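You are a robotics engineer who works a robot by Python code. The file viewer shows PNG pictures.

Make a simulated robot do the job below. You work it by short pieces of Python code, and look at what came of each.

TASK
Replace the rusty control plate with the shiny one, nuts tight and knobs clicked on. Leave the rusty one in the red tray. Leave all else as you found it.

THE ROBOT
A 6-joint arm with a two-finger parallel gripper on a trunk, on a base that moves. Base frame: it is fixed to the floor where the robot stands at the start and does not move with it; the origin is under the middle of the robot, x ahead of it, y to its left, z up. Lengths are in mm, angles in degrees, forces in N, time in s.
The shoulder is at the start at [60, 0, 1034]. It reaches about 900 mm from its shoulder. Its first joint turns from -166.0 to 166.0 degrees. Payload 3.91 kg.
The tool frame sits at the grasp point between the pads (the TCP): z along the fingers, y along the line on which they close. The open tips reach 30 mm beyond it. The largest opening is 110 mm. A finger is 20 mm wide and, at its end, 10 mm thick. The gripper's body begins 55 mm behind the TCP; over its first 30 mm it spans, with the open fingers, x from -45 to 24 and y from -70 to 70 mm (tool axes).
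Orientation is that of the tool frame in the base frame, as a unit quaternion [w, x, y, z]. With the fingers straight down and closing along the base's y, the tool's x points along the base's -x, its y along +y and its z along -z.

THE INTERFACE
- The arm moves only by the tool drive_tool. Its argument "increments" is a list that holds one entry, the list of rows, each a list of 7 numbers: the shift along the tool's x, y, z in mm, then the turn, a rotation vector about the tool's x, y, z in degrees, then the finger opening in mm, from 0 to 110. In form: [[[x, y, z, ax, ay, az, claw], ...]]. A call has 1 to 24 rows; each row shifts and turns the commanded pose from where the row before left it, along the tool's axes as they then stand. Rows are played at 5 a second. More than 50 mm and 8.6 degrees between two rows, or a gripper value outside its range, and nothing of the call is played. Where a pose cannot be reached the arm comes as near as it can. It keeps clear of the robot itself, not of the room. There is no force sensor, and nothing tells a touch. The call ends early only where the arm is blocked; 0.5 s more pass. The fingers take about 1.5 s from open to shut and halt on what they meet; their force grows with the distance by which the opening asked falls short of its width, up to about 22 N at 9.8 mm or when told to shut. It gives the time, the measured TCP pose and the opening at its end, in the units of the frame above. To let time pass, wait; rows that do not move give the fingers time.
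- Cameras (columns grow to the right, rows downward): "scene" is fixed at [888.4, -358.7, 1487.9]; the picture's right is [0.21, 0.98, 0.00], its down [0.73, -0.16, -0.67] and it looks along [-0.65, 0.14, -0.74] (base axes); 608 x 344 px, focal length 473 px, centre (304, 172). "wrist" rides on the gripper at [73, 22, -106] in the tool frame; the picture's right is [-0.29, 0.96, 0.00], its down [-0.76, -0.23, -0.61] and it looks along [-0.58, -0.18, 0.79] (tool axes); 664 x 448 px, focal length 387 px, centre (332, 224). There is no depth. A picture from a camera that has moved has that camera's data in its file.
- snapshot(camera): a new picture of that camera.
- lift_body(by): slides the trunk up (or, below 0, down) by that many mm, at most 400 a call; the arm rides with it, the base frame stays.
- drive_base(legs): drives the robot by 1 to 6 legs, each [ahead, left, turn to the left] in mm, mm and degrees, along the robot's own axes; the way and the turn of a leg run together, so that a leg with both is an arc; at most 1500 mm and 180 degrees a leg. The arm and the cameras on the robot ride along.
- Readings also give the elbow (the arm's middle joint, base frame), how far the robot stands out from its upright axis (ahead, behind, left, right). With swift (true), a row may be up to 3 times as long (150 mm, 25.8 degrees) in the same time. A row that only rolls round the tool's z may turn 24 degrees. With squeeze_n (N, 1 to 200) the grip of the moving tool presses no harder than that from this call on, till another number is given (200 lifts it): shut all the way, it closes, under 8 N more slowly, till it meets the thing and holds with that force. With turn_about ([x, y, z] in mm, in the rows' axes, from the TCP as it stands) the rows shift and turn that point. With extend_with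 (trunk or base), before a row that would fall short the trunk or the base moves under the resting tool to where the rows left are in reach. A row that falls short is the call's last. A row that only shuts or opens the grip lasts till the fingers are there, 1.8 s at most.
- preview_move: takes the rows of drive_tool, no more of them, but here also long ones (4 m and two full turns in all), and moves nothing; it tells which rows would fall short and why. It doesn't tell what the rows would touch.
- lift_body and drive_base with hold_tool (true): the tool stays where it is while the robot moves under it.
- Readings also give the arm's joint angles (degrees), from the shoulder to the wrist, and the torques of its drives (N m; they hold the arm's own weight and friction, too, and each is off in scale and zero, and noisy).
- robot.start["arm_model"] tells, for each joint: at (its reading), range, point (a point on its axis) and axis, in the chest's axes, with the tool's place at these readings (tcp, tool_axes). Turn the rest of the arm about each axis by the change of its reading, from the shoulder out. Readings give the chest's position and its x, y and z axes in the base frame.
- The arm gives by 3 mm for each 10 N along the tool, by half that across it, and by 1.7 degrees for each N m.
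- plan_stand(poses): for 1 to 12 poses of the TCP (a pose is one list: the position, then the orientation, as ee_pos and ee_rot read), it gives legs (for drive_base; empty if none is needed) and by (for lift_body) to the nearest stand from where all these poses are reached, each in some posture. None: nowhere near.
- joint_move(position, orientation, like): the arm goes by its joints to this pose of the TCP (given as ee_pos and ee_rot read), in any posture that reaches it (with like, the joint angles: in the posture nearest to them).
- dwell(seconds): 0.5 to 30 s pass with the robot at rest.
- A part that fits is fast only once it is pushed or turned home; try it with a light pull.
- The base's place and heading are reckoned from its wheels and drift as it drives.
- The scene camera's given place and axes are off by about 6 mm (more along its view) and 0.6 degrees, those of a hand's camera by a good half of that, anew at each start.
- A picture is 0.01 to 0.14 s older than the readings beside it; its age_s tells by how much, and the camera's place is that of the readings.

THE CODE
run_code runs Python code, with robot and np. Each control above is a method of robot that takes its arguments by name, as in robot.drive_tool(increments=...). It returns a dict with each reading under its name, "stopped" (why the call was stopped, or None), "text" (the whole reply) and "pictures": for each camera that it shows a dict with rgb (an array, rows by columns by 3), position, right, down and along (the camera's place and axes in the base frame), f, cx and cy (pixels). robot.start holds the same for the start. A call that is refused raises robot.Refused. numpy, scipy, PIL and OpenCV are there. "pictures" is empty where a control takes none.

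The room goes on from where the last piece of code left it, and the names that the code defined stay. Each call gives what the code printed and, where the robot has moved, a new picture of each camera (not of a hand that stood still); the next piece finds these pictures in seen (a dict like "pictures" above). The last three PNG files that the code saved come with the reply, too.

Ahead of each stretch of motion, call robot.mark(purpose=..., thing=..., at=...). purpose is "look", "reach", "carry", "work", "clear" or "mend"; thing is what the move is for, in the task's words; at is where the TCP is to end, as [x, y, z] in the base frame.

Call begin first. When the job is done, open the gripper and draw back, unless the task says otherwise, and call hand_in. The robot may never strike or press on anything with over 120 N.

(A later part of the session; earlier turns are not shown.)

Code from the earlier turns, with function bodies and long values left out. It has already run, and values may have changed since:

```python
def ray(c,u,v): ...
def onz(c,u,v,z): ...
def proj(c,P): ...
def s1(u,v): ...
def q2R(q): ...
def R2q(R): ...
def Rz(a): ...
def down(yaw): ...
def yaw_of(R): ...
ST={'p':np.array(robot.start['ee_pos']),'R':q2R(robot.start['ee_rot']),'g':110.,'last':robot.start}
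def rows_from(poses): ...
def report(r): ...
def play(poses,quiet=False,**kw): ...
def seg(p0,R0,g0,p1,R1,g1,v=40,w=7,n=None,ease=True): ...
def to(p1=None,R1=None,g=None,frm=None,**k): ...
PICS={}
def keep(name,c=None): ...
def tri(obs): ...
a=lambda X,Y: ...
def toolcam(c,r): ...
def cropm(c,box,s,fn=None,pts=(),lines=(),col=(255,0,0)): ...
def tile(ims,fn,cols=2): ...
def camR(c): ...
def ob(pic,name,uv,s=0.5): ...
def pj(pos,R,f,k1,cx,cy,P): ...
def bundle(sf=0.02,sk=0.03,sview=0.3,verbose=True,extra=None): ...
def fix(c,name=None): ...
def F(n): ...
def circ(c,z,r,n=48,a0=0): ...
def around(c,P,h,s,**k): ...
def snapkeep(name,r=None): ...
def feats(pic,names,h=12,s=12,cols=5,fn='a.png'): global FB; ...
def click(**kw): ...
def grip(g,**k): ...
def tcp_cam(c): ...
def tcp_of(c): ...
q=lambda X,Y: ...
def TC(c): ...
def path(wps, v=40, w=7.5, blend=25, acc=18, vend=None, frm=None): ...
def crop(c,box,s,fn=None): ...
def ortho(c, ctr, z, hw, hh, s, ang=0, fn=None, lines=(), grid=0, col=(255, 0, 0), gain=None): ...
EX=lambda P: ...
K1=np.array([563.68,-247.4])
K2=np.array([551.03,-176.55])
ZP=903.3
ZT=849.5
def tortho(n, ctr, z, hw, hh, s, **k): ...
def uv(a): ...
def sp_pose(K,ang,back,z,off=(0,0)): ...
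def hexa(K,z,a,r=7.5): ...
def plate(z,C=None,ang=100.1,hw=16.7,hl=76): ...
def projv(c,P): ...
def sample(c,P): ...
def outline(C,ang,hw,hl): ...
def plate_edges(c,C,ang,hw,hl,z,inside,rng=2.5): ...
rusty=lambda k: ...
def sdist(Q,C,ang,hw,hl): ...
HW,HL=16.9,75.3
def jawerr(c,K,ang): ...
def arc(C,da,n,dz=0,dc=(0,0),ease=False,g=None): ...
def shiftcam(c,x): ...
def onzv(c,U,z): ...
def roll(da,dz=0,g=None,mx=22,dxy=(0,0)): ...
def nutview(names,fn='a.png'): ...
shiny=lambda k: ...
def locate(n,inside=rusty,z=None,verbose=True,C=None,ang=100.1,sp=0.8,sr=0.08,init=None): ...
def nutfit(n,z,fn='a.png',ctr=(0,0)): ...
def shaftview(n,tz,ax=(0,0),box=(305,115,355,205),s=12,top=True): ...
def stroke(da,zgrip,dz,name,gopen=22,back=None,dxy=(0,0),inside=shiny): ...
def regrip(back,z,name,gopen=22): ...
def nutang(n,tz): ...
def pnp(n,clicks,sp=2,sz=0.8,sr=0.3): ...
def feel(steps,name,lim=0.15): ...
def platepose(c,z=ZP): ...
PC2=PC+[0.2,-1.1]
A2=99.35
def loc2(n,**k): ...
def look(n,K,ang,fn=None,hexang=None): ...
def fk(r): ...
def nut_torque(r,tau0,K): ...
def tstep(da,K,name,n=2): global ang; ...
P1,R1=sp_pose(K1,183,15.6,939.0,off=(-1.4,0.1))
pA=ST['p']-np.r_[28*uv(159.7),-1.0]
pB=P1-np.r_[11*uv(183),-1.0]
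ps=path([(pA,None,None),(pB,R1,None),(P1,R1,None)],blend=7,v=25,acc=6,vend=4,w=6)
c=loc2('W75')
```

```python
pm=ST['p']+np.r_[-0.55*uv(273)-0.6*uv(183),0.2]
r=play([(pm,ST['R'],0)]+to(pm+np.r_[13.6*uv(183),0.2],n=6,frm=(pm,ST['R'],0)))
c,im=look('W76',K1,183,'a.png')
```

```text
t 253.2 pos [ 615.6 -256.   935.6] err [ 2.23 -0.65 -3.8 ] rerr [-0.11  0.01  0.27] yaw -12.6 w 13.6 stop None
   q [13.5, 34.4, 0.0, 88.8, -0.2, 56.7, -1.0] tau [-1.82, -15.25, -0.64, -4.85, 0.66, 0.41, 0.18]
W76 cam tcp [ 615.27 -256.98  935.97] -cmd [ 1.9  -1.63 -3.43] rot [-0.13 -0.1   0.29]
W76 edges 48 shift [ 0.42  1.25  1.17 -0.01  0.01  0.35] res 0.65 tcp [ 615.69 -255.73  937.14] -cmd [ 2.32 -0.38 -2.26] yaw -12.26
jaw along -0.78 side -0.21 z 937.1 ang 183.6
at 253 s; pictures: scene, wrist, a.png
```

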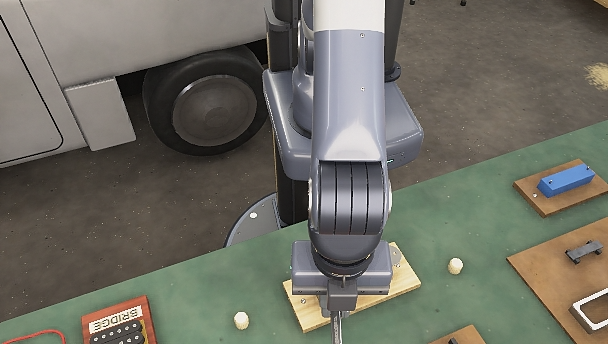

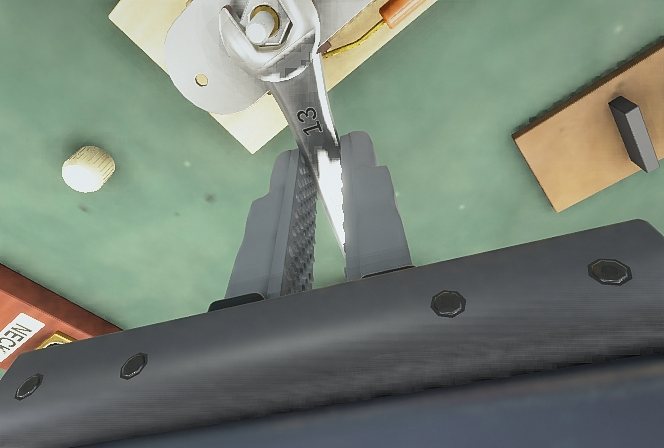

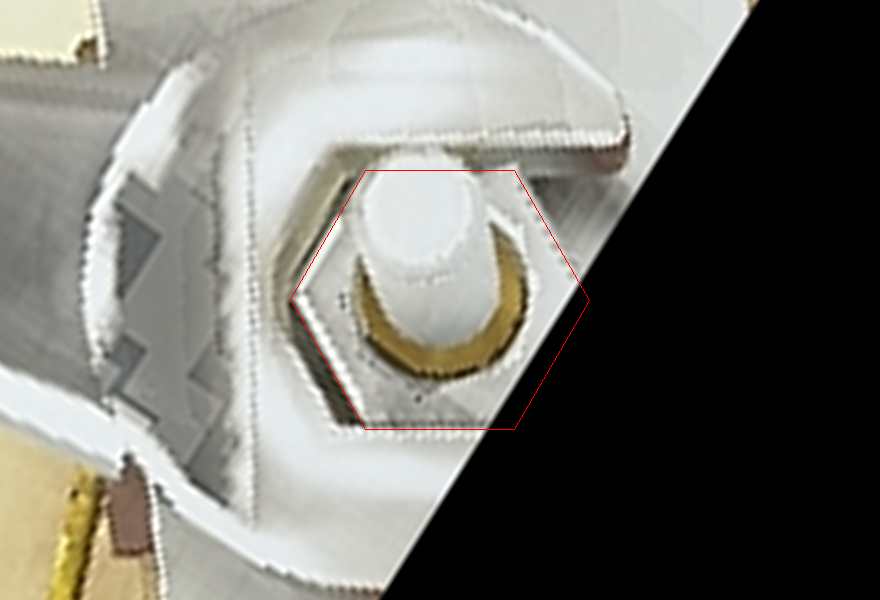

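```python
tau0=np.array([-0.6,-15.2,-0.55,-5.6,-0.04,-0.02,-0.03]);ang=183.0;ims=[im]
CC=K1-np.array([2.1,-0.9])
def tstep(da,K,name,n=2,dc=(0,0)):
    global ang,CC
    r=play(arc(CC,da,n,dc=dc),quiet=True);ang+=da;CC=CC+np.array(dc)
    W=nut_torque(r,tau0,K);print('ang %.1f'%ang,'wrench',W,'w',r['width'],'tau',r['joint torques'])
    c,im=look(name,K,ang);ims.append(im);return r,W
r,W=tstep(-20,K1,'WT1_0',n=5,dc=(0,-0.8))
for i,da in enumerate((-12,-6,-4)):
    if W[5]<-0.82 or r['width']>14.4: break
    r,W=tstep(da,K1,'WT1_%d'%(i+1),n=3 if da<-8 else 2)
tile(ims[-4:],'a.png')
```

```text
ang 163.0 wrench [-3.52 -2.52  1.52  0.02 -0.   -0.53] w 13.8 tau [1.54, -15.23, -0.63, -4.8, -0.47, 0.69, 0.29]
WT1_0 cam tcp [ 609.63 -273.47  936.08] -cmd [ 2.41 -0.14 -3.32] rot [ 0.31 -0.13  0.62]
WT1_0 edges 47 shift [0.74 1.41 0.91 0.   0.01 0.22] res 0.55 tcp [ 610.37 -272.05  936.99] -cmd [ 3.15  1.28 -2.41] yaw -32.05
jaw along -1.09 side -1.14 z 937.0 ang 163.8
ang 151.0 wrench [-5.65 -3.14  2.72 -0.    0.01 -0.79] w 13.9 tau [1.86, -14.81, -0.7, -4.68, -0.66, 1.18, 0.45]
WT1_1 cam tcp [ 603.6  -281.46  936.76] -cmd [ 2.79  0.79 -2.64] rot [ 0.13 -0.2   0.89]
WT1_1 edges 35 shift [ 0.96  0.14 -0.64 -0.   -0.01  0.08] res 0.64 tcp [ 604.55 -281.32  936.13] -cmd [ 3.74  0.93 -3.27] yaw -43.93
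jaw along -1.40 side -1.11 z 936.1 ang 152.0
ang 145.0 wrench [-5.95 -3.3   0.37 -0.03  0.02 -0.75] w 14.2 tau [1.55, -14.44, -0.47, -3.91, -0.84, 1.1, 0.39]
WT1_2 cam tcp [ 600.35 -284.78  936.27] -cmd [ 3.41  1.38 -3.13] rot [ 0.04 -0.15  0.7 ]
WT1_2 edges 49 shift [ 0.82  0.08  0.87  0.01  0.01 -0.02] res 0.56 tcp [ 601.17 -284.71  937.14] -cmd [ 4.23  1.45 -2.26] yaw -50.22
jaw along -1.37 side -2.15 z 937.1 ang 145.7
ang 141.0 wrench [-5.98 -4.29  0.89 -0.03  0.01 -0.84] w 14.3 tau [2.01, -15.23, -0.45, -3.93, -0.99, 1.03, 0.44]
WT1_3 cam tcp [ 597.78 -287.01  937.28] -cmd [ 3.64  1.52 -2.12] rot [ 0.08 -0.33  1.01]
WT1_3 edges 45 shift [ 0.9  -0.17 -0.55  0.   -0.01  0.18] res 0.68 tcp [ 598.69 -287.17  936.74] -cmd [ 4.54  1.36 -2.66] yaw -53.71
jaw along -1.40 side -1.88 z 936.7 ang 142.2
at 257 s; pictures: scene, wrist, a.png
```

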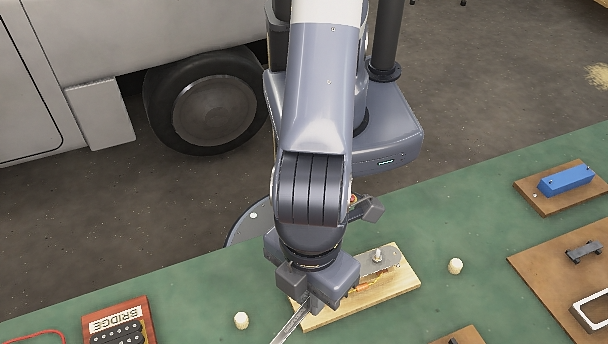

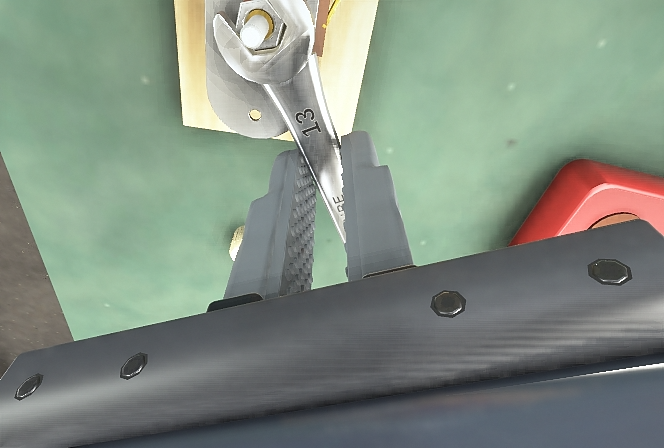

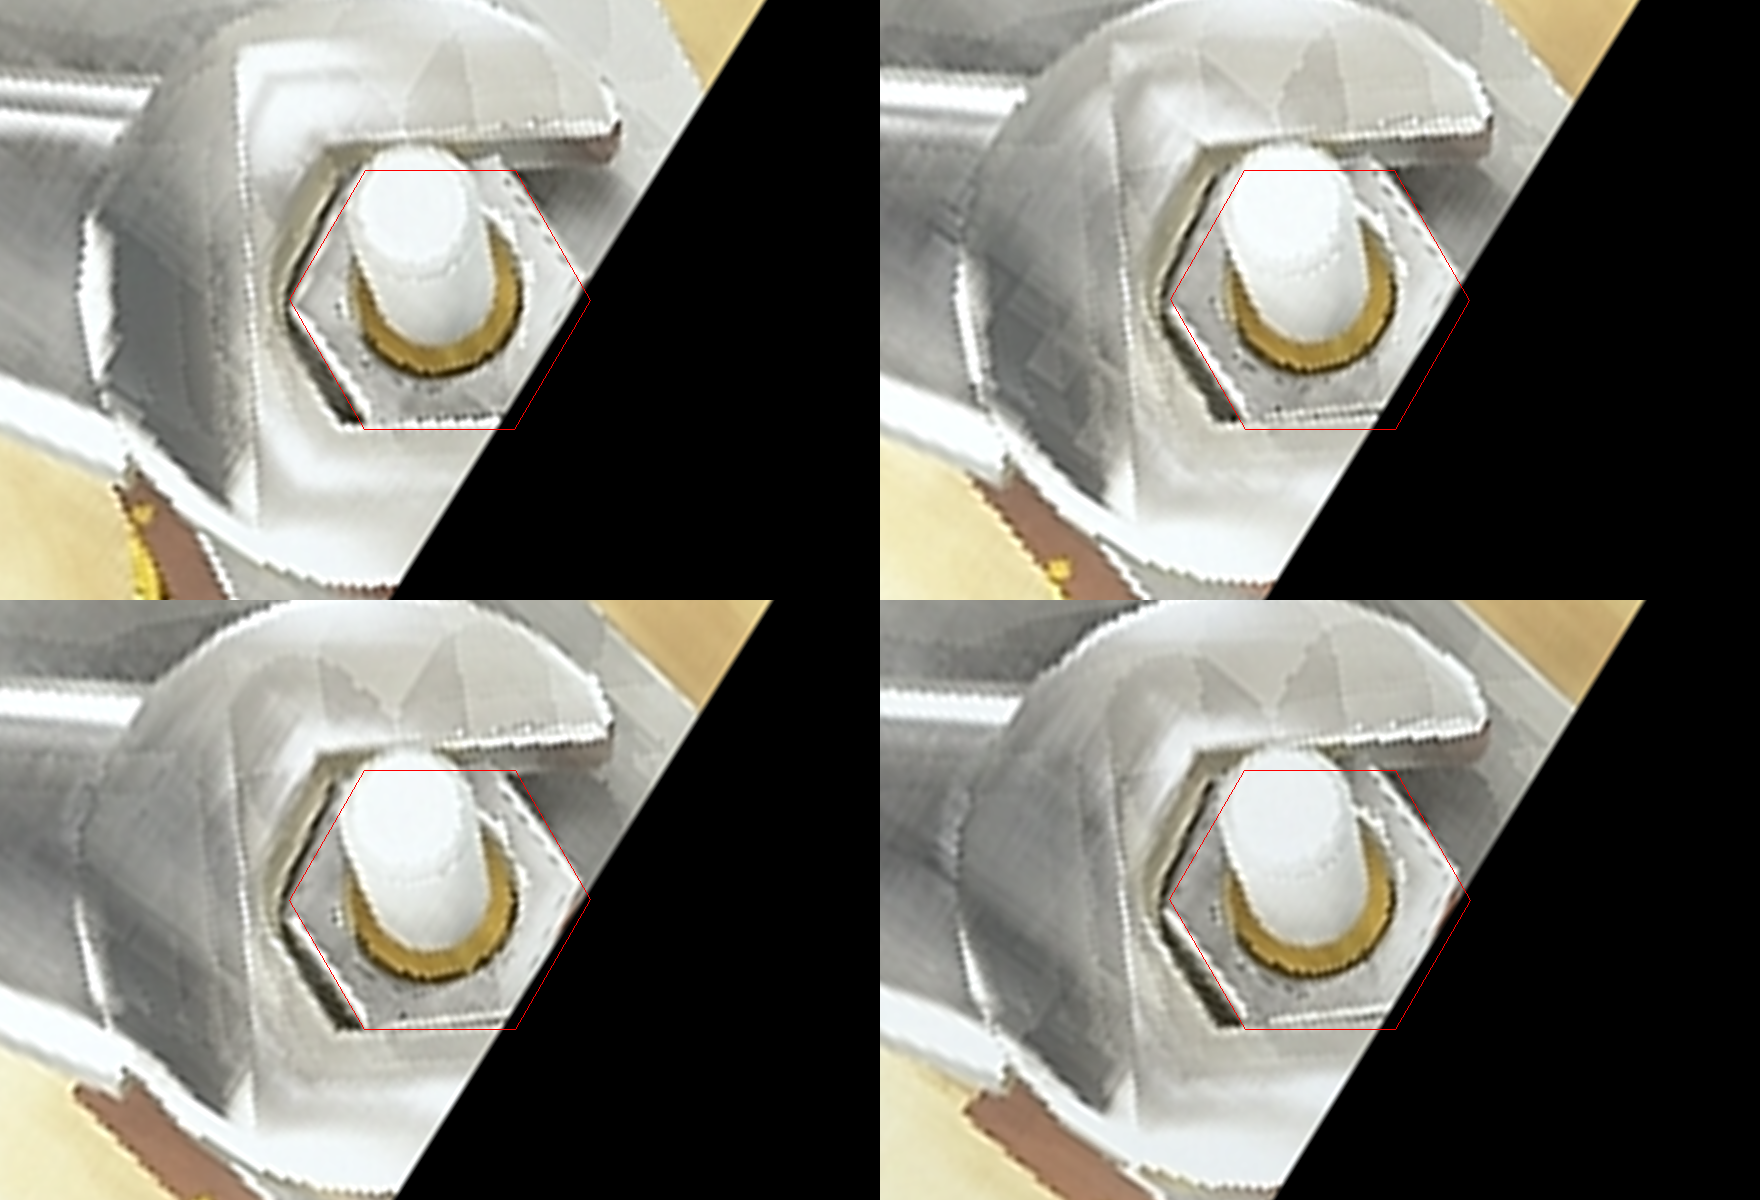

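```python
r,W=tstep(6,K1,'WT1_r');ims[-1].save('a.png')
robot.mark(purpose='carry',thing='spanner back to its place',at=[434.8,-89,881])
pA=ST['p']-np.r_[22*uv(147.8),-1];tg=np.array([433.4,-89.0,882.8])
ps=path([(pA,None,None),([pA[0],pA[1],980],None,None),([tg[0],tg[1],975],down(-76),None),(tg,down(-78.5),None)],blend=[7,14,35],v=45,w=8.5,acc=12,vend=5)
print(len(ps),[(np.round(q_[0]).tolist(),round(yaw_of(q_[1]))) for q_ in ps[:6]])
r=play(ps);snapkeep('W77')
```

```text
ang 147.0 wrench [-1.55  0.71 -1.22 -0.03  0.02  0.05] w 13.6 tau [-1.16, -14.1, -0.17, -4.89, -0.13, 0.34, -0.1]
WT1_r cam tcp [ 599.98 -285.75  936.29] -cmd [ 1.7  -0.84 -3.11] rot [-0.08  0.01 -0.14]
WT1_r edges 49 shift [0.72 0.03 0.48 0.01 0.   0.24] res 0.49 tcp [ 600.7  -285.71  936.78] -cmd [ 2.42 -0.81 -2.62] yaw -48.80
jaw along -1.29 side 0.25 z 936.8 ang 147.1
16 [([604.0, -288.0, 940.0], -49), ([617.0, -296.0, 944.0], -49), ([616.0, -296.0, 972.0], -49), ([592.0, -269.0, 979.0], -53), ([564.0, -237.0, 979.0], -57), ([535.0, -204.0, 978.0], -61)]
t 262.2 pos [434.2 -88.4 879.6] err [ 0.8  0.6 -3.2] rerr [-0.27  0.22  0.52] yaw -78.0 w 13.6 stop None
   q [-13.9, 21.1, 0.0, 126.0, -0.3, 33.1, 92.0] tau [-0.31, -8.43, -0.36, -3.45, -0.13, -0.1, -0.06]
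W77 cam tcp [434.42 -89.79 880.4 ] -cmd [ 1.02 -0.79 -2.4 ] rot [-0.28  0.16  0.48]
at 262 s; pictures: scene, wrist, a.png
```

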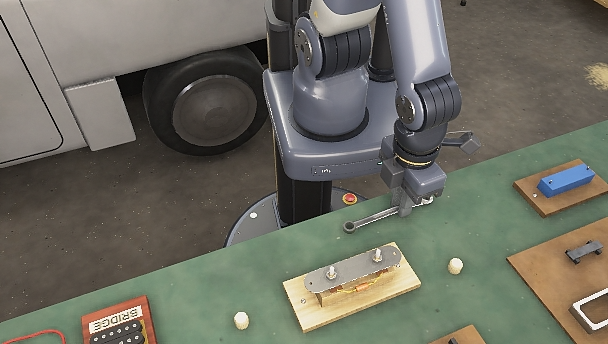

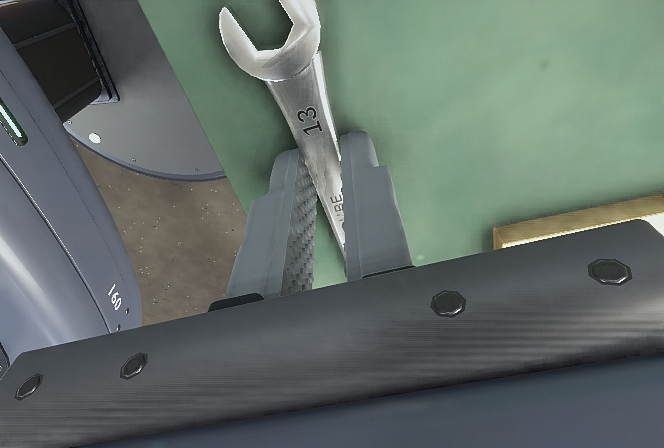

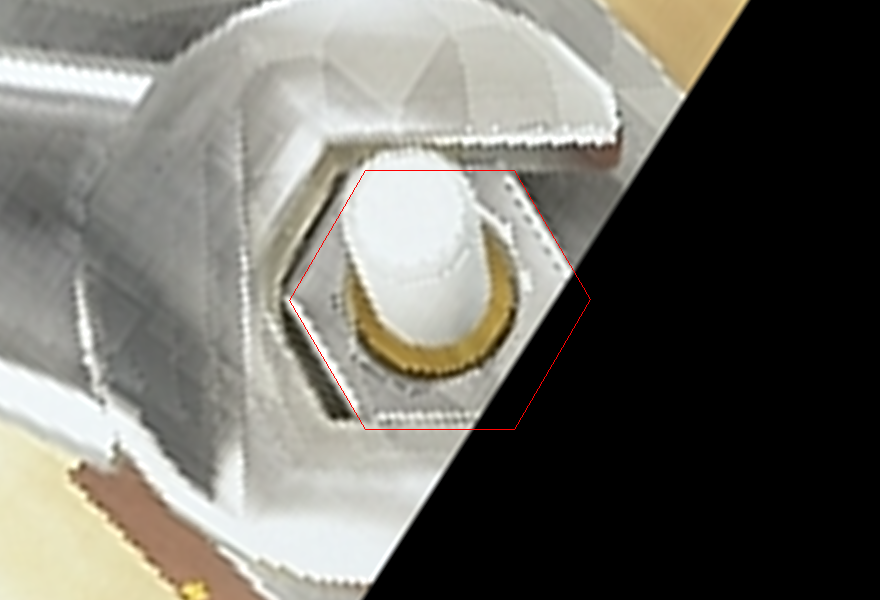

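```python
robot.mark(purpose='clear',thing='spanner',at=[434,-89,925])
r=play([(ST['p']+[0,0,0.5],ST['R'],30)],quiet=True);snapkeep('W78')
KBt=np.array([562.4,-48.8]);E1=np.array([1.3,0.3,-2.7])
robot.mark(purpose='reach',thing='second knob',at=[*KBt,881.5])
ps=path([([ST['p'][0],ST['p'][1],935],None,34),([*(KBt-E1[:2]),935],down(-80.3),34),([*(KBt-E1[:2]),908],down(-80.3),34)],blend=[22,13],v=45,acc=18,vend=8)
print(len(ps));r=play(ps);snapkeep('W79')
def knobview(n,zb,ax=(0,0),box=(285,110,375,225),s=6,H=18.6,rt=8.0):
    T=TC(PICS[n]);return cropm(T,box,s,lines=[circ(ax,zb,9.3),circ(ax,zb-H,rt)],col=(0,0,255))
def tz(n): return (PICS[n]['r']['ee_pos'][2]+tcp_cam(PICS[n])[0][2])/2
tile([knobview('W79',tz('W79')-ZT),knobview('W13',tz('W13')-ZT),knobview('W9',tz('W9')-912)],'a.png',3)
```

```text
W78 cam tcp [434.26 -89.55 880.53] -cmd [ 0.86 -0.55 -2.77] rot [-0.21  0.11 -0.04]
9
t 265.1 pos [562.9 -50.1 905.6] err [ 1.8 -1.  -2.4] rerr [-0.03  0.32 -0.04] yaw -80.3 w 33.5 stop None
   q [-14.8, 31.8, 0.0, 100.5, 0.1, 48.0, 94.8] tau [-0.84, -13.74, -0.39, -4.73, 0.01, -0.05, -0.03]
W79 cam tcp [562.32 -50.22 905.57] -cmd [ 1.22 -1.12 -2.43] rot [-0.04  0.31 -0.01]
at 265 s; pictures: scene, wrist, a.png
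```

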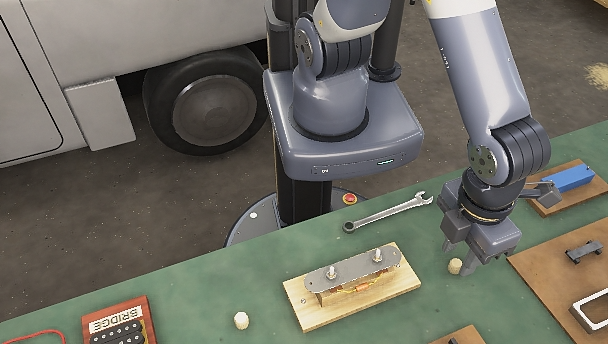

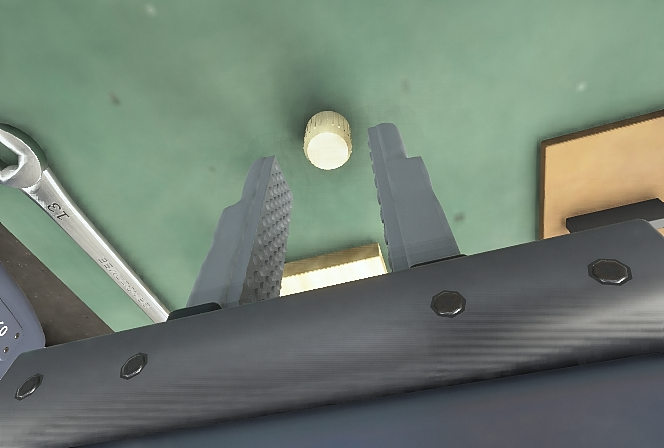

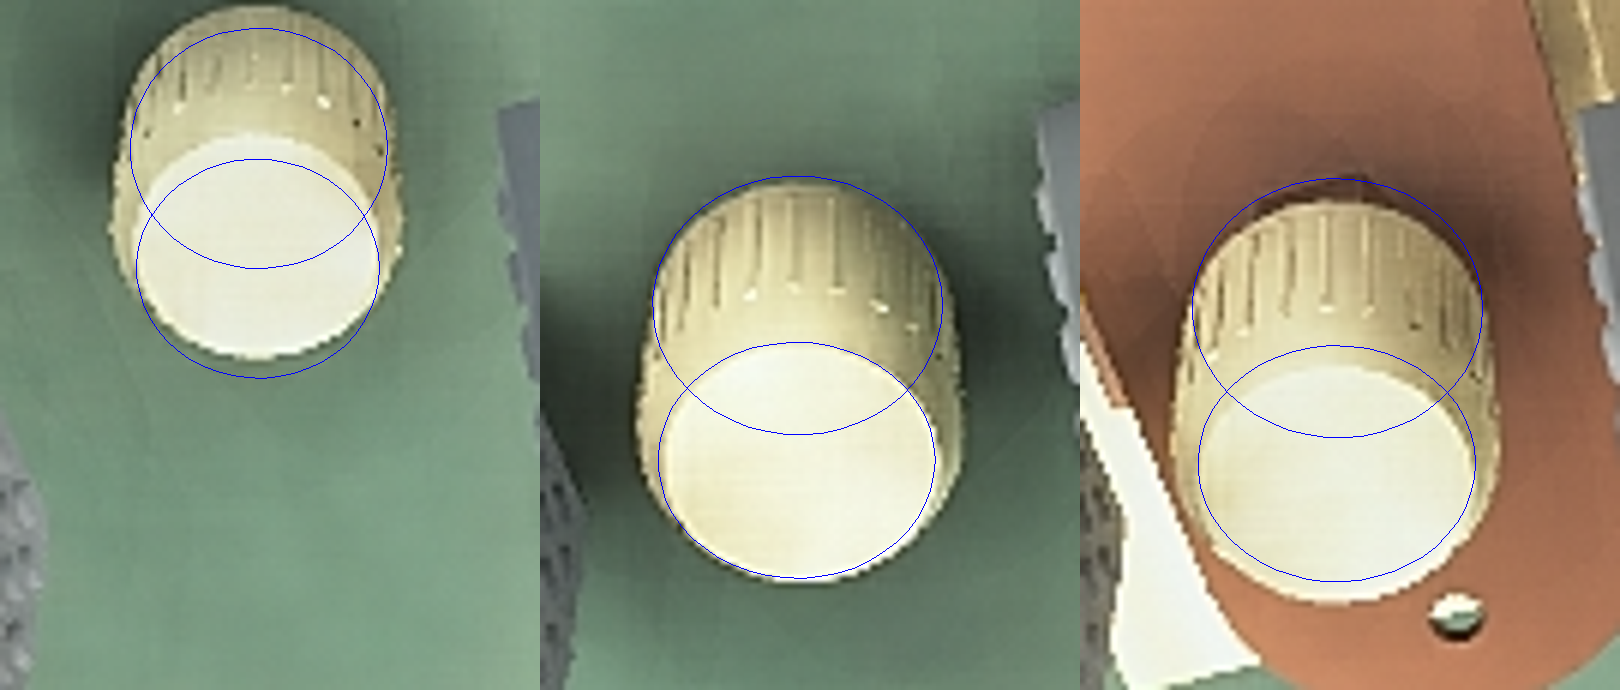

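```python
pm=ST['p']+ST['R'].apply([1.7,0.45,0]);pm[2]=884.3
r=play(to(pm,None,30,v=11));snapkeep('W80')
r=grip(0);snapkeep('W81');assert 17<r['width']<20
robot.mark(purpose='carry',thing='second knob',at=[*K2,961])
tg=np.r_[K2,961.5]-np.array([1.3,-0.4,-2.6])
ps=path([([pm[0],pm[1],978],None,None),([tg[0],tg[1],978],None,None),(tg,None,None)],blend=[28,6],v=40,acc=14,vend=5)
print(len(ps));r=play(ps);snapkeep('W82');c=loc2('W82')
tile([knobview('W81',tz('W81')-ZT),knobview('W82',32.0),knobview('W10',32.0)],'a.png',3)
ortho(c,K2,ZP,80,25,10,100.1,fn='b.png',lines=[plate(0,PC2,A2,HW,HL)])
```

```text
t 266.2 pos [562.6 -47.7 880.1] err [ 1.34 -0.35 -4.2 ] rerr [-0.4  -0.11  0.12] yaw -80.2 w 29.5 stop None
   q [-15.3, 34.8, 0.0, 101.4, -0.3, 43.7, 95.6] tau [-0.5, -13.83, -0.62, -4.66, -0.02, -0.05, -0.06]
W80 cam tcp [562.11 -48.16 880.76] -cmd [ 0.85 -0.82 -3.54] rot [-0.36 -0.05  0.09]
t 267.0 pos [562.6 -47.4 880.6] err [ 1.34 -0.05 -3.7 ] rerr [-0.4  -0.11  0.12] yaw -80.2 w 17.9 stop None
   q [-15.4, 34.8, 0.0, 101.3, -0.4, 43.9, 95.7] tau [-0.83, -13.2, -0.61, -4.62, 0.03, -0.04, -0.03]
W81 cam tcp [562.07 -47.86 881.25] -cmd [ 0.81 -0.51 -3.05] rot [-0.38 -0.03  0.09]
11
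t 269.5 pos [ 551.7 -176.8  961.5] err [ 1.97 -0.65 -2.6 ] rerr [0.   0.   0.12] yaw -80.2 w 17.9 stop None
   q [3.9, 22.3, 0.0, 102.1, 0.0, 55.5, 76.2] tau [-0.42, -11.57, -0.5, -5.4, 0.04, -0.1, -0.09]
W82 cam tcp [ 551.03 -177.22  961.48] -cmd [ 1.3  -1.07 -2.62] rot [-0.02  0.01  0.15]
W82 edges 97 shift [ 0.23  0.59 -0.42  0.   -0.    0.03] res 0.40 tcp [ 551.25 -176.63  961.06] -cmd [ 1.52 -0.48 -3.04] yaw -80.12
at 270 s; pictures: scene, wrist, a.png, b.png
```

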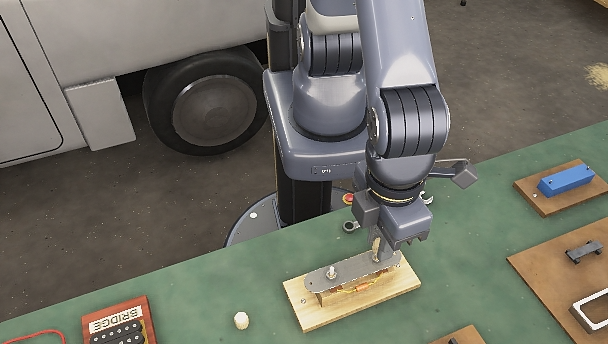

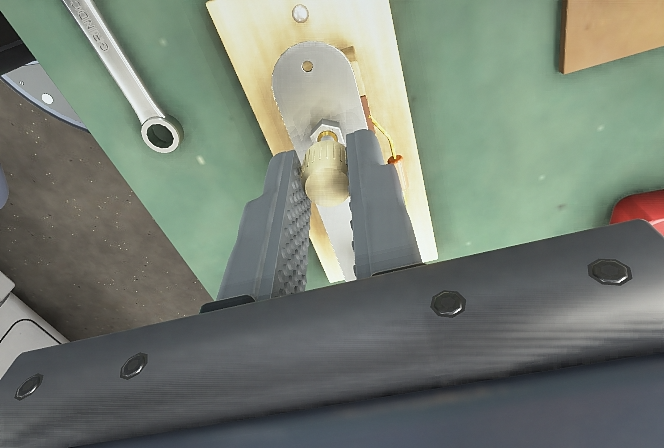

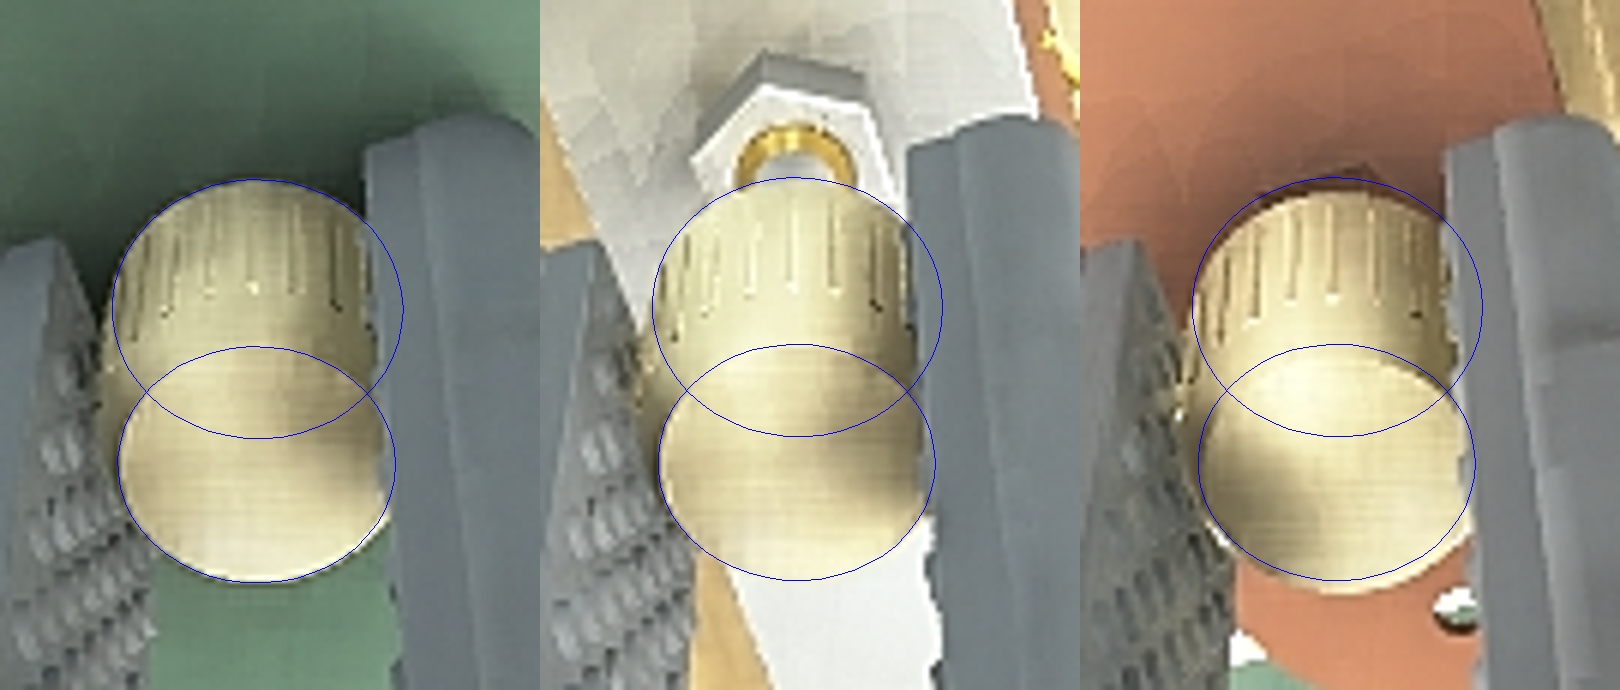

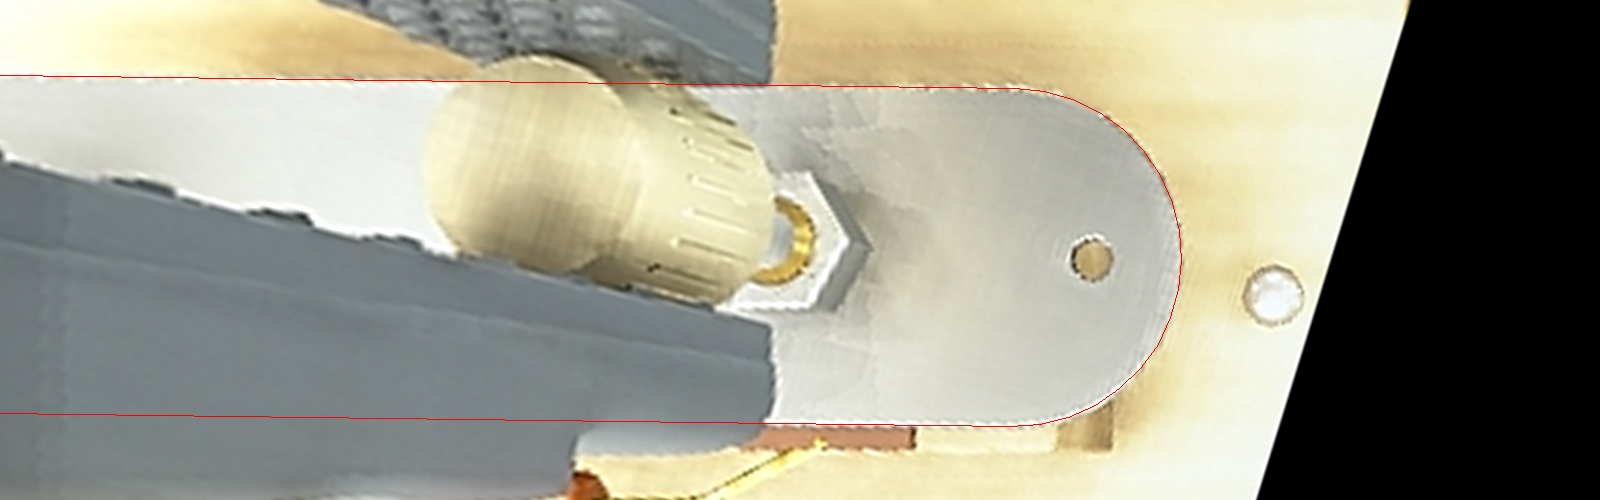

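```python
robot.mark(purpose='work',thing='second knob',at=[*K2,945])
im0=shaftview('W82',961.2,s=9,top=False)
r=play(to(ST['p']+[-0.15,0.05,-9.0],n=5));snapkeep('W83');c=loc2('W83')
tile([im0,knobview('W83',32.0)],'a.png')
```

```text
t 270.8 pos [ 551.9 -177.7  951.9] err [ 2.32 -1.6  -3.2 ] rerr [-0.01  0.16 -0.04] yaw -80.3 w 17.9 stop None
   q [4.0, 23.4, 0.0, 102.7, 0.0, 53.9, 76.1] tau [-0.43, -11.64, -0.31, -5.3, -0.05, -0.21, -0.05]
W83 cam tcp [ 551.   -177.67  951.77] -cmd [ 1.42 -1.57 -3.33] rot [0.02 0.12 0.05]
W83 edges 86 shift [0.24 0.96 0.05 0.01 0.   0.17] res 0.50 tcp [ 551.24 -176.72  951.82] -cmd [ 1.66 -0.62 -3.28] yaw -80.07
at 271 s; pictures: scene, wrist, a.png
```

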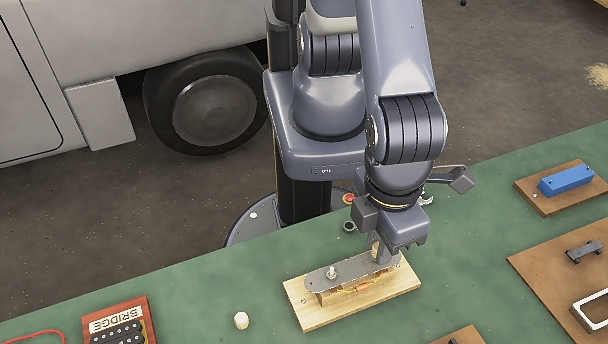

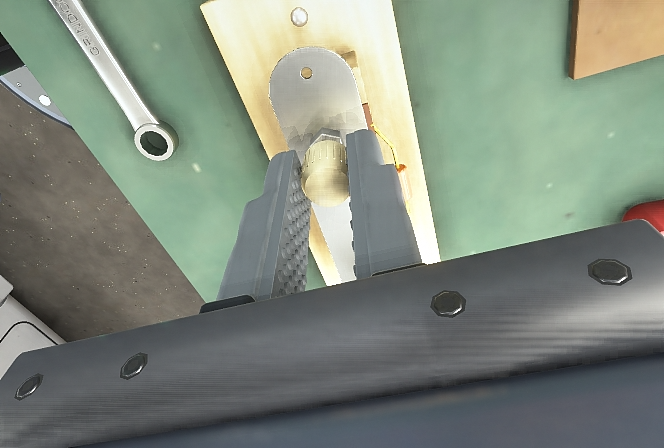

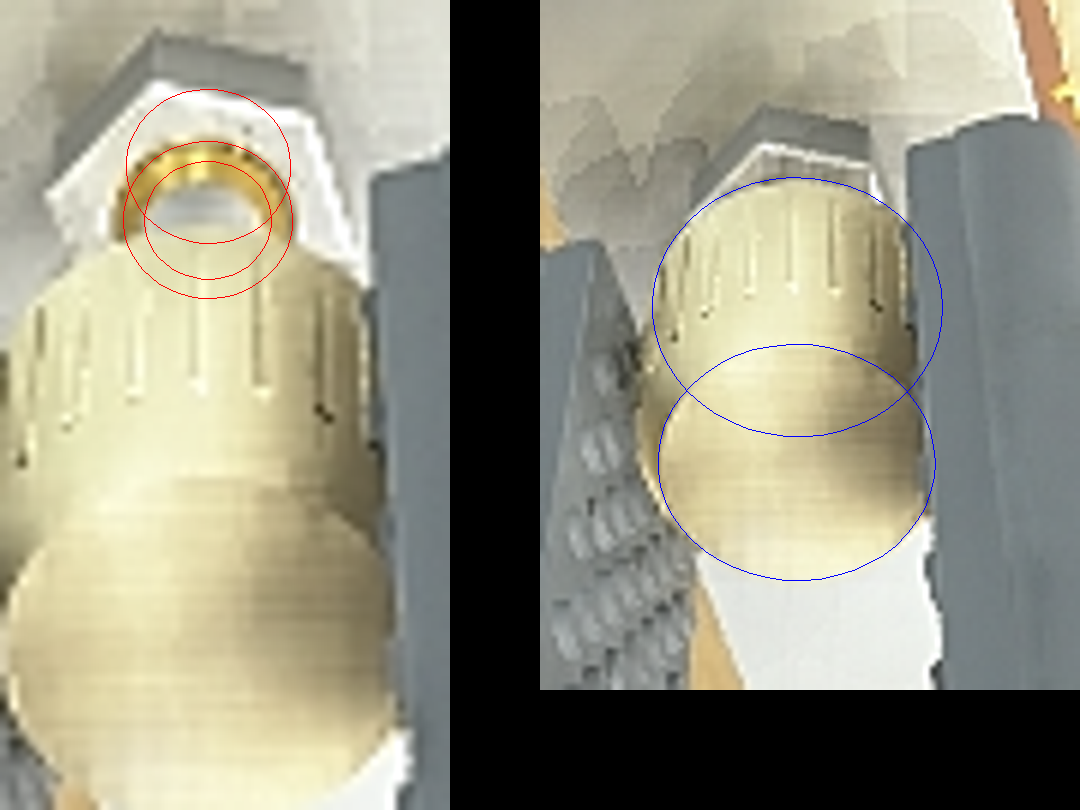

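```python
print(ST['p'], ST['g'], yaw_of(ST['R']))
print({k:v for k,v in ST['last'].items() if k not in ('pictures','text')})
```

```text
[ 549.58 -176.1   955.1 ] 0.0 -80.3
{'stopped': None, 'clock': 270.8, 'ee_pos': [551.9, -177.7, 951.9], 'ee_rot': [-0.001, 0.645, 0.764, -0.001], 'width': 17.9, 'joint angles': [4.0, 23.4, 0.0, 102.7, 0.0, 53.9, 76.1], 'joint torques': [-0.43, -11.64, -0.31, -5.3, -0.05, -0.21, -0.05], 'elbow': [297.8, -158.8, 1379.2], "joints allow a turn about the tool's z of": [90.0, -240.0], 'trunk travel left (down, up)': [-474.0, 116.0], 'robot x, y, heading': [127.4, -148.4, -0.3], 'stands out': [490.0, 296.0, 296.0, 296.0], 'chest position': [122.4, -150.7, 1033.3], 'chest axes': [[1.0, -0.0033, -0.0005], [0.0033, 1.0, -0.0004], [0.0005, 0.0004, 1.0]]}
at 271 s; pictures: none, as the robot has not moved
```

```python
robot.mark(purpose="work",thing="second knob",at=[551,-176.6,944])
p=ST['p'].copy();p[2]=942.5
r=play(path([(p,None,None)],v=3,acc=2))
snapkeep('W84');print(r['joint torques'],tz('W84'))
loc2('W84')
```

```text
t 272.2 pos [ 552.2 -177.   943.5] err [ 2.62 -0.9   1.  ] rerr [-0.07 -0.09 -0.04] yaw -80.3 w 17.9 stop None
   q [3.9, 24.2, 0.0, 103.4, 0.0, 52.3, 76.2] tau [-0.05, -8.0, 0.02, -2.39, -0.21, -0.05, -0.09]
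W84 cam tcp [ 551.65 -177.29  943.87] -cmd [ 2.07 -1.19  1.37] rot [-0.1  -0.13 -0.  ]
[-0.05, -8.0, 0.02, -2.39, -0.21, -0.05, -0.09] 943.8738627311593
W84 edges 75 shift [-0.49  1.32  1.49  0.01  0.01  0.23] res 0.51 tcp [ 551.17 -175.97  945.36] -cmd [1.59 0.13 2.86] yaw -80.07
at 272 s; pictures: scene, wrist
```

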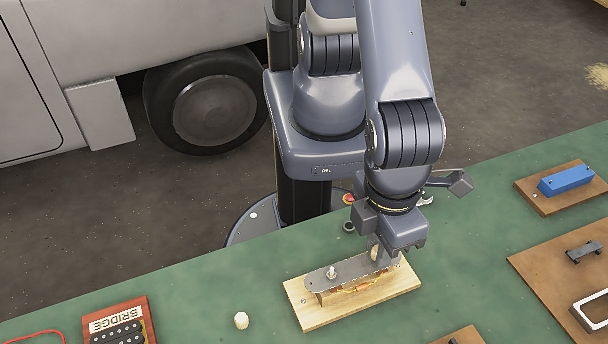

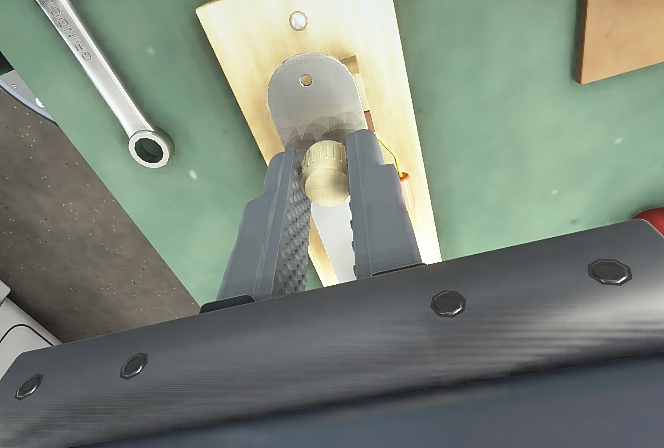

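```python
ims=[knobview(n,31.6,s=5) for n in ('W83','W84','W9','W10')]
tile(ims,'a.png',4)
for n in ('W83','W84','W9','W10','W3','W4'):
    print(n,tz(n),PICS[n]['r']['ee_pos'],PICS[n]['r']['width'],PICS[n]['r']['joint torques'],PICS[n]['cmd'][0])
loc2('W83')
```

```text
W83 951.7675258780616 [551.9, -177.7, 951.9] 17.9 [-0.43, -11.64, -0.31, -5.3, -0.05, -0.21, -0.05] [ 549.58 -176.1   955.1 ]
W84 943.8738627311593 [552.2, -177.0, 943.5] 17.9 [-0.05, -8.0, 0.02, -2.39, -0.21, -0.05, -0.09] [ 549.58 -176.1   942.5 ]
W9 943.8746197202614 [550.6, -176.8, 943.8] 33.9 [-0.6, -17.94, -0.48, -6.53, -0.03, -0.03, -0.03] [ 550.8 -176.   942. ]
W10 944.2192582841377 [550.9, -176.4, 944.1] 18.0 [-0.21, -18.56, -0.36, -5.7, -0.13, 0.17, -0.04] [ 550.8 -176.   942. ]
W3 939.1073999372622 [563.8, -246.9, 939.3] 33.9 [-0.62, -20.3, -0.69, -6.25, -0.07, -0.07, -0.03] [ 563.8 -246.1  939.5]
W4 941.5269026459404 [564.1, -247.0, 941.8] 18.0 [-1.08, -18.36, -0.23, -6.75, 0.07, -0.23, -0.03] [ 563.8 -246.1  939.5]
W83 edges 86 shift [0.24 0.96 0.05 0.01 0.   0.17] res 0.50 tcp [ 551.24 -176.72  951.82] -cmd [ 1.66 -0.62 -3.28] yaw -80.07
at 272 s; pictures: a.png
```

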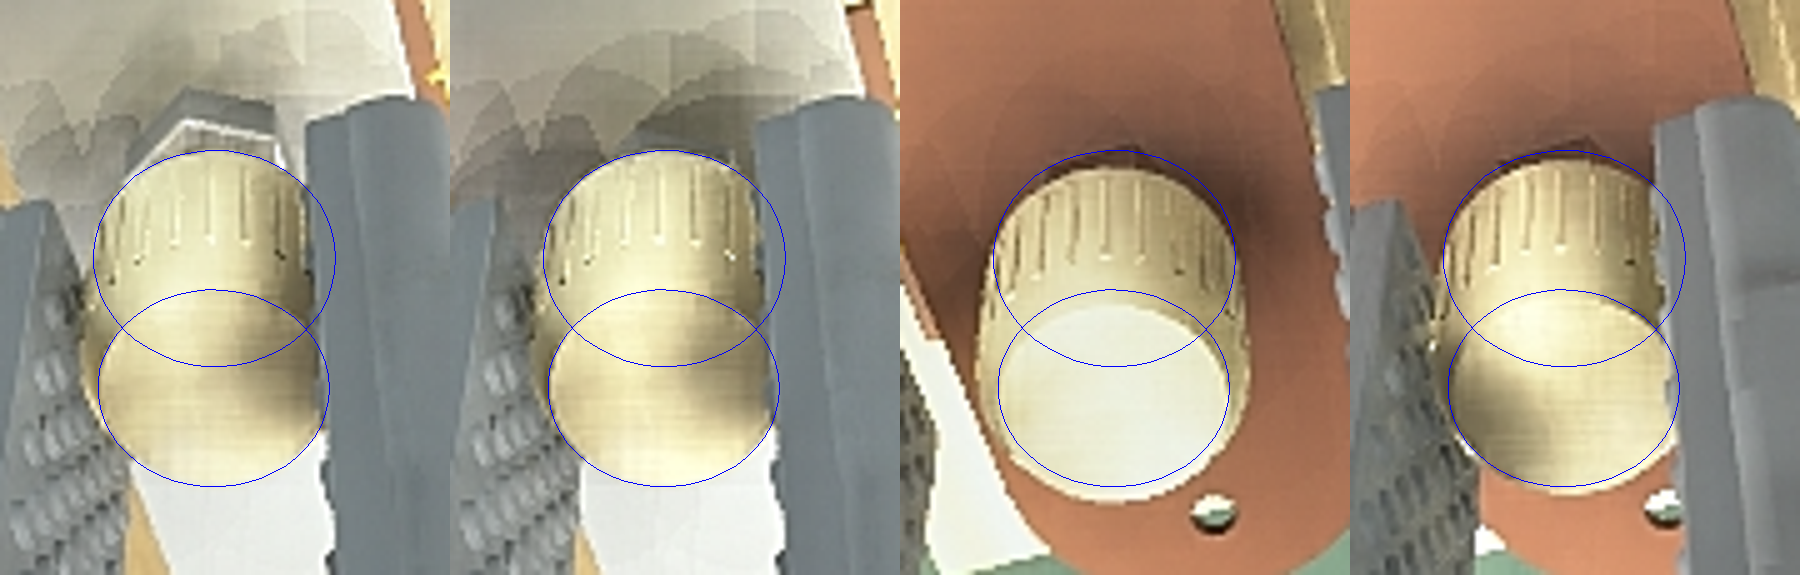

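```python
p=ST['p'].copy();p[2]=939.5
r=play(path([(p,None,None)],v=2,acc=2))
snapkeep('W85');print(r['joint torques'],tz('W85'))
loc2('W85')
ims=[knobview(n,31.6,s=5) for n in ('W84','W85','W10')]
tile(ims,'a.png',3)
```

```text
t 272.9 pos [ 552.1 -177.   943.4] err [ 2.52 -0.9   3.9 ] rerr [ 0.03 -0.32  0.12] yaw -80.2 w 17.9 stop None
   q [3.9, 24.3, 0.0, 103.4, 0.0, 52.2, 76.1] tau [0.02, -4.04, -0.46, -1.17, -0.33, -0.27, -0.01]
W85 cam tcp [ 551.48 -177.24  943.98] -cmd [ 1.9  -1.14  4.48] rot [-0.03 -0.27  0.1 ]
[0.02, -4.04, -0.46, -1.17, -0.33, -0.27, -0.01] 943.983685889765
W85 edges 69 shift [-0.44  1.06  0.73  0.    0.01  0.03] res 0.56 tcp [ 551.04 -176.19  944.71] -cmd [ 1.46 -0.09  5.21] yaw -80.17
at 273 s; pictures: scene, wrist, a.png
```

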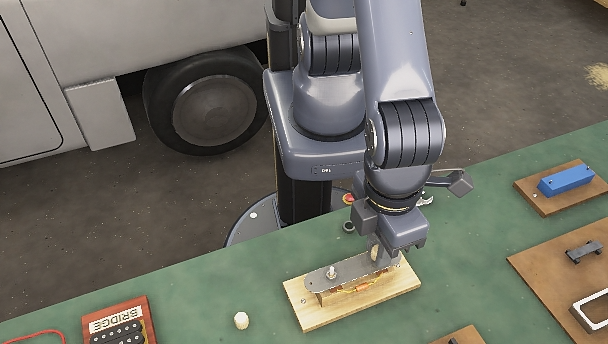

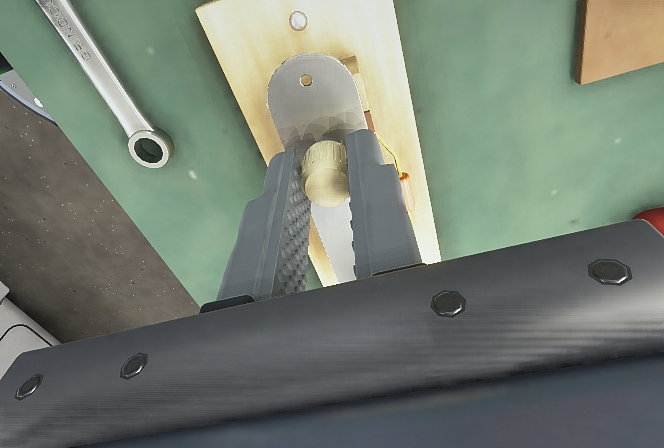

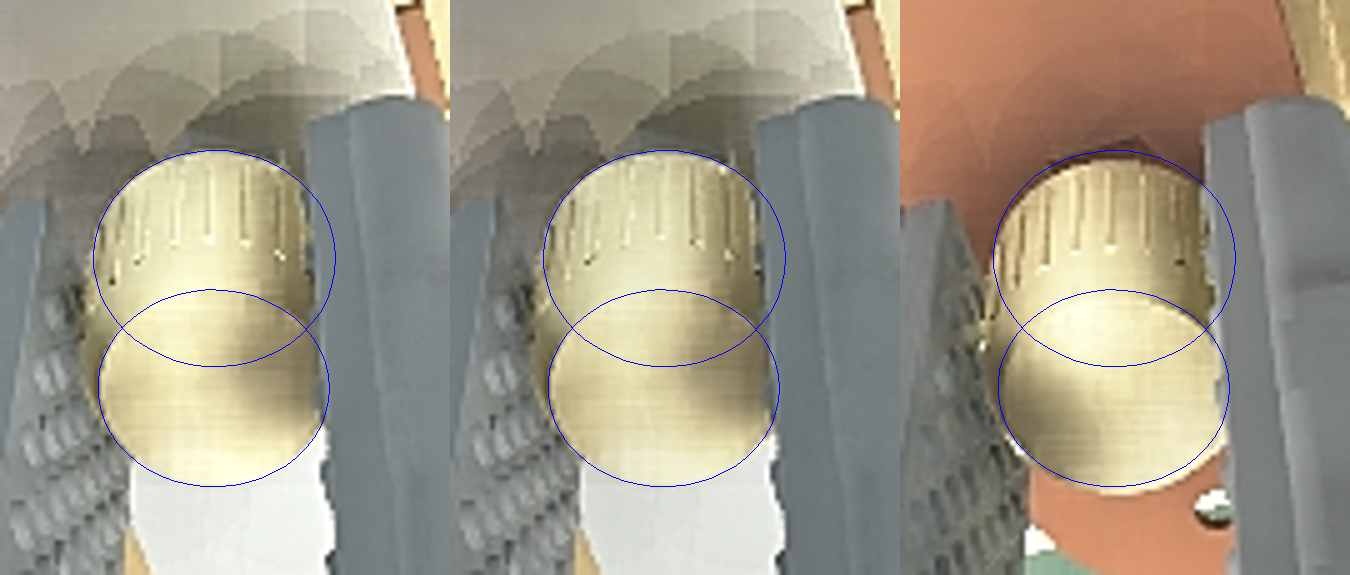

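```python
p=ST['p'].copy();p[2]=948.8
r=play(path([(p,None,None)],v=3,acc=2))
snapkeep('W86');print(r['joint torques'],tz('W86'))
loc2('W86')
ims=[knobview(n,31.6,s=5) for n in ('W85','W86','W83')]
tile(ims,'a.png',3)
```

```text
t 274.1 pos [ 552.3 -177.   943.4] err [ 2.72 -0.9  -5.4 ] rerr [ 0.09 -0.07  0.12] yaw -80.2 w 17.9 stop None
   q [4.0, 24.2, 0.0, 103.3, 0.2, 52.5, 75.9] tau [0.46, -14.04, -0.48, -6.78, -0.31, -0.01, -0.08]
W86 cam tcp [ 551.11 -177.1   943.5 ] -cmd [ 1.53 -1.   -5.3 ] rot [ 0.08 -0.    0.1 ]
[0.46, -14.04, -0.48, -6.78, -0.31, -0.01, -0.08] 943.5048759446584
W86 edges 74 shift [0.03 0.99 1.08 0.   0.01 0.05] res 0.55 tcp [ 551.15 -176.11  944.58] -cmd [ 1.57 -0.01 -4.22] yaw -80.15
at 274 s; pictures: scene, wrist, a.png
```

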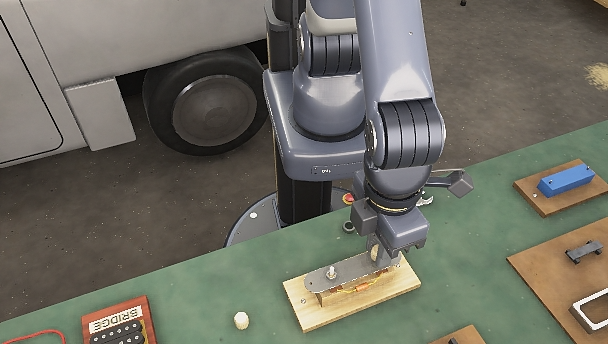

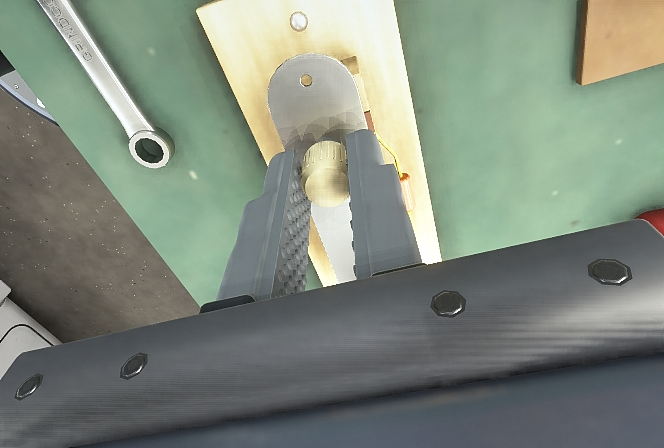

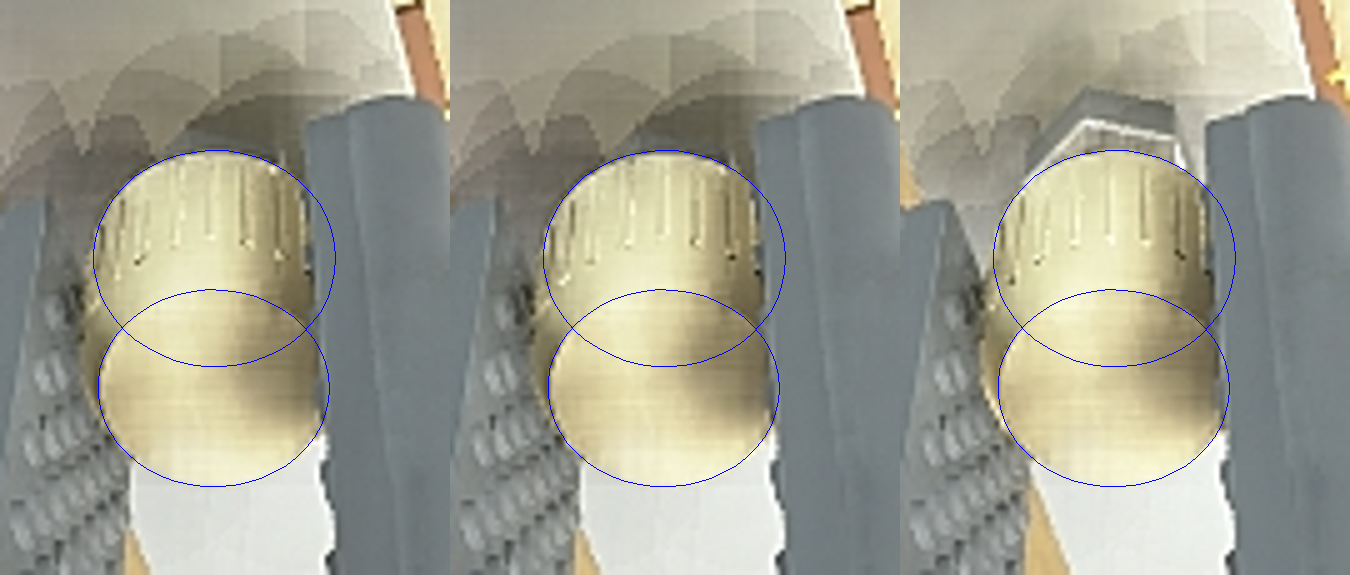

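```python
robot.mark(purpose="clear",thing="second knob",at=[551,-177,975])
p=ST['p'].copy();p[2]=947.5
play([(p,ST['R'],34.0)])
print(ST['last']['width'])
robot.mark(purpose="reach",thing="first knob",at=[578,-379,881.3])
P=path([([p[0],p[1],982],None,None),([576.4,-378.4,975],None,None),([576.4,-378.4,908],None,None)],v=40,blend=[12,35])
print(len(P));print(np.array([q[0] for q in P]).round(0).tolist())
```

```text
t 274.9 pos [ 552.4 -177.3  944. ] err [ 2.82 -1.2  -3.5 ] rerr [ 0.09 -0.07  0.12] yaw -80.2 w 33.9 stop None
   q [4.0, 24.2, 0.0, 103.3, 0.1, 52.6, 76.0] tau [-0.77, -11.37, -0.49, -4.93, -0.04, -0.03, -0.05]
33.9
10
[[550.0, -176.0, 956.0], [550.0, -180.0, 979.0], [555.0, -215.0, 981.0], [560.0, -252.0, 979.0], [565.0, -290.0, 978.0], [570.0, -327.0, 977.0], [574.0, -363.0, 972.0], [576.0, -378.0, 941.0], [576.0, -378.0, 917.0], [576.0, -378.0, 908.0]]
at 275 s; pictures: scene, wrist
```

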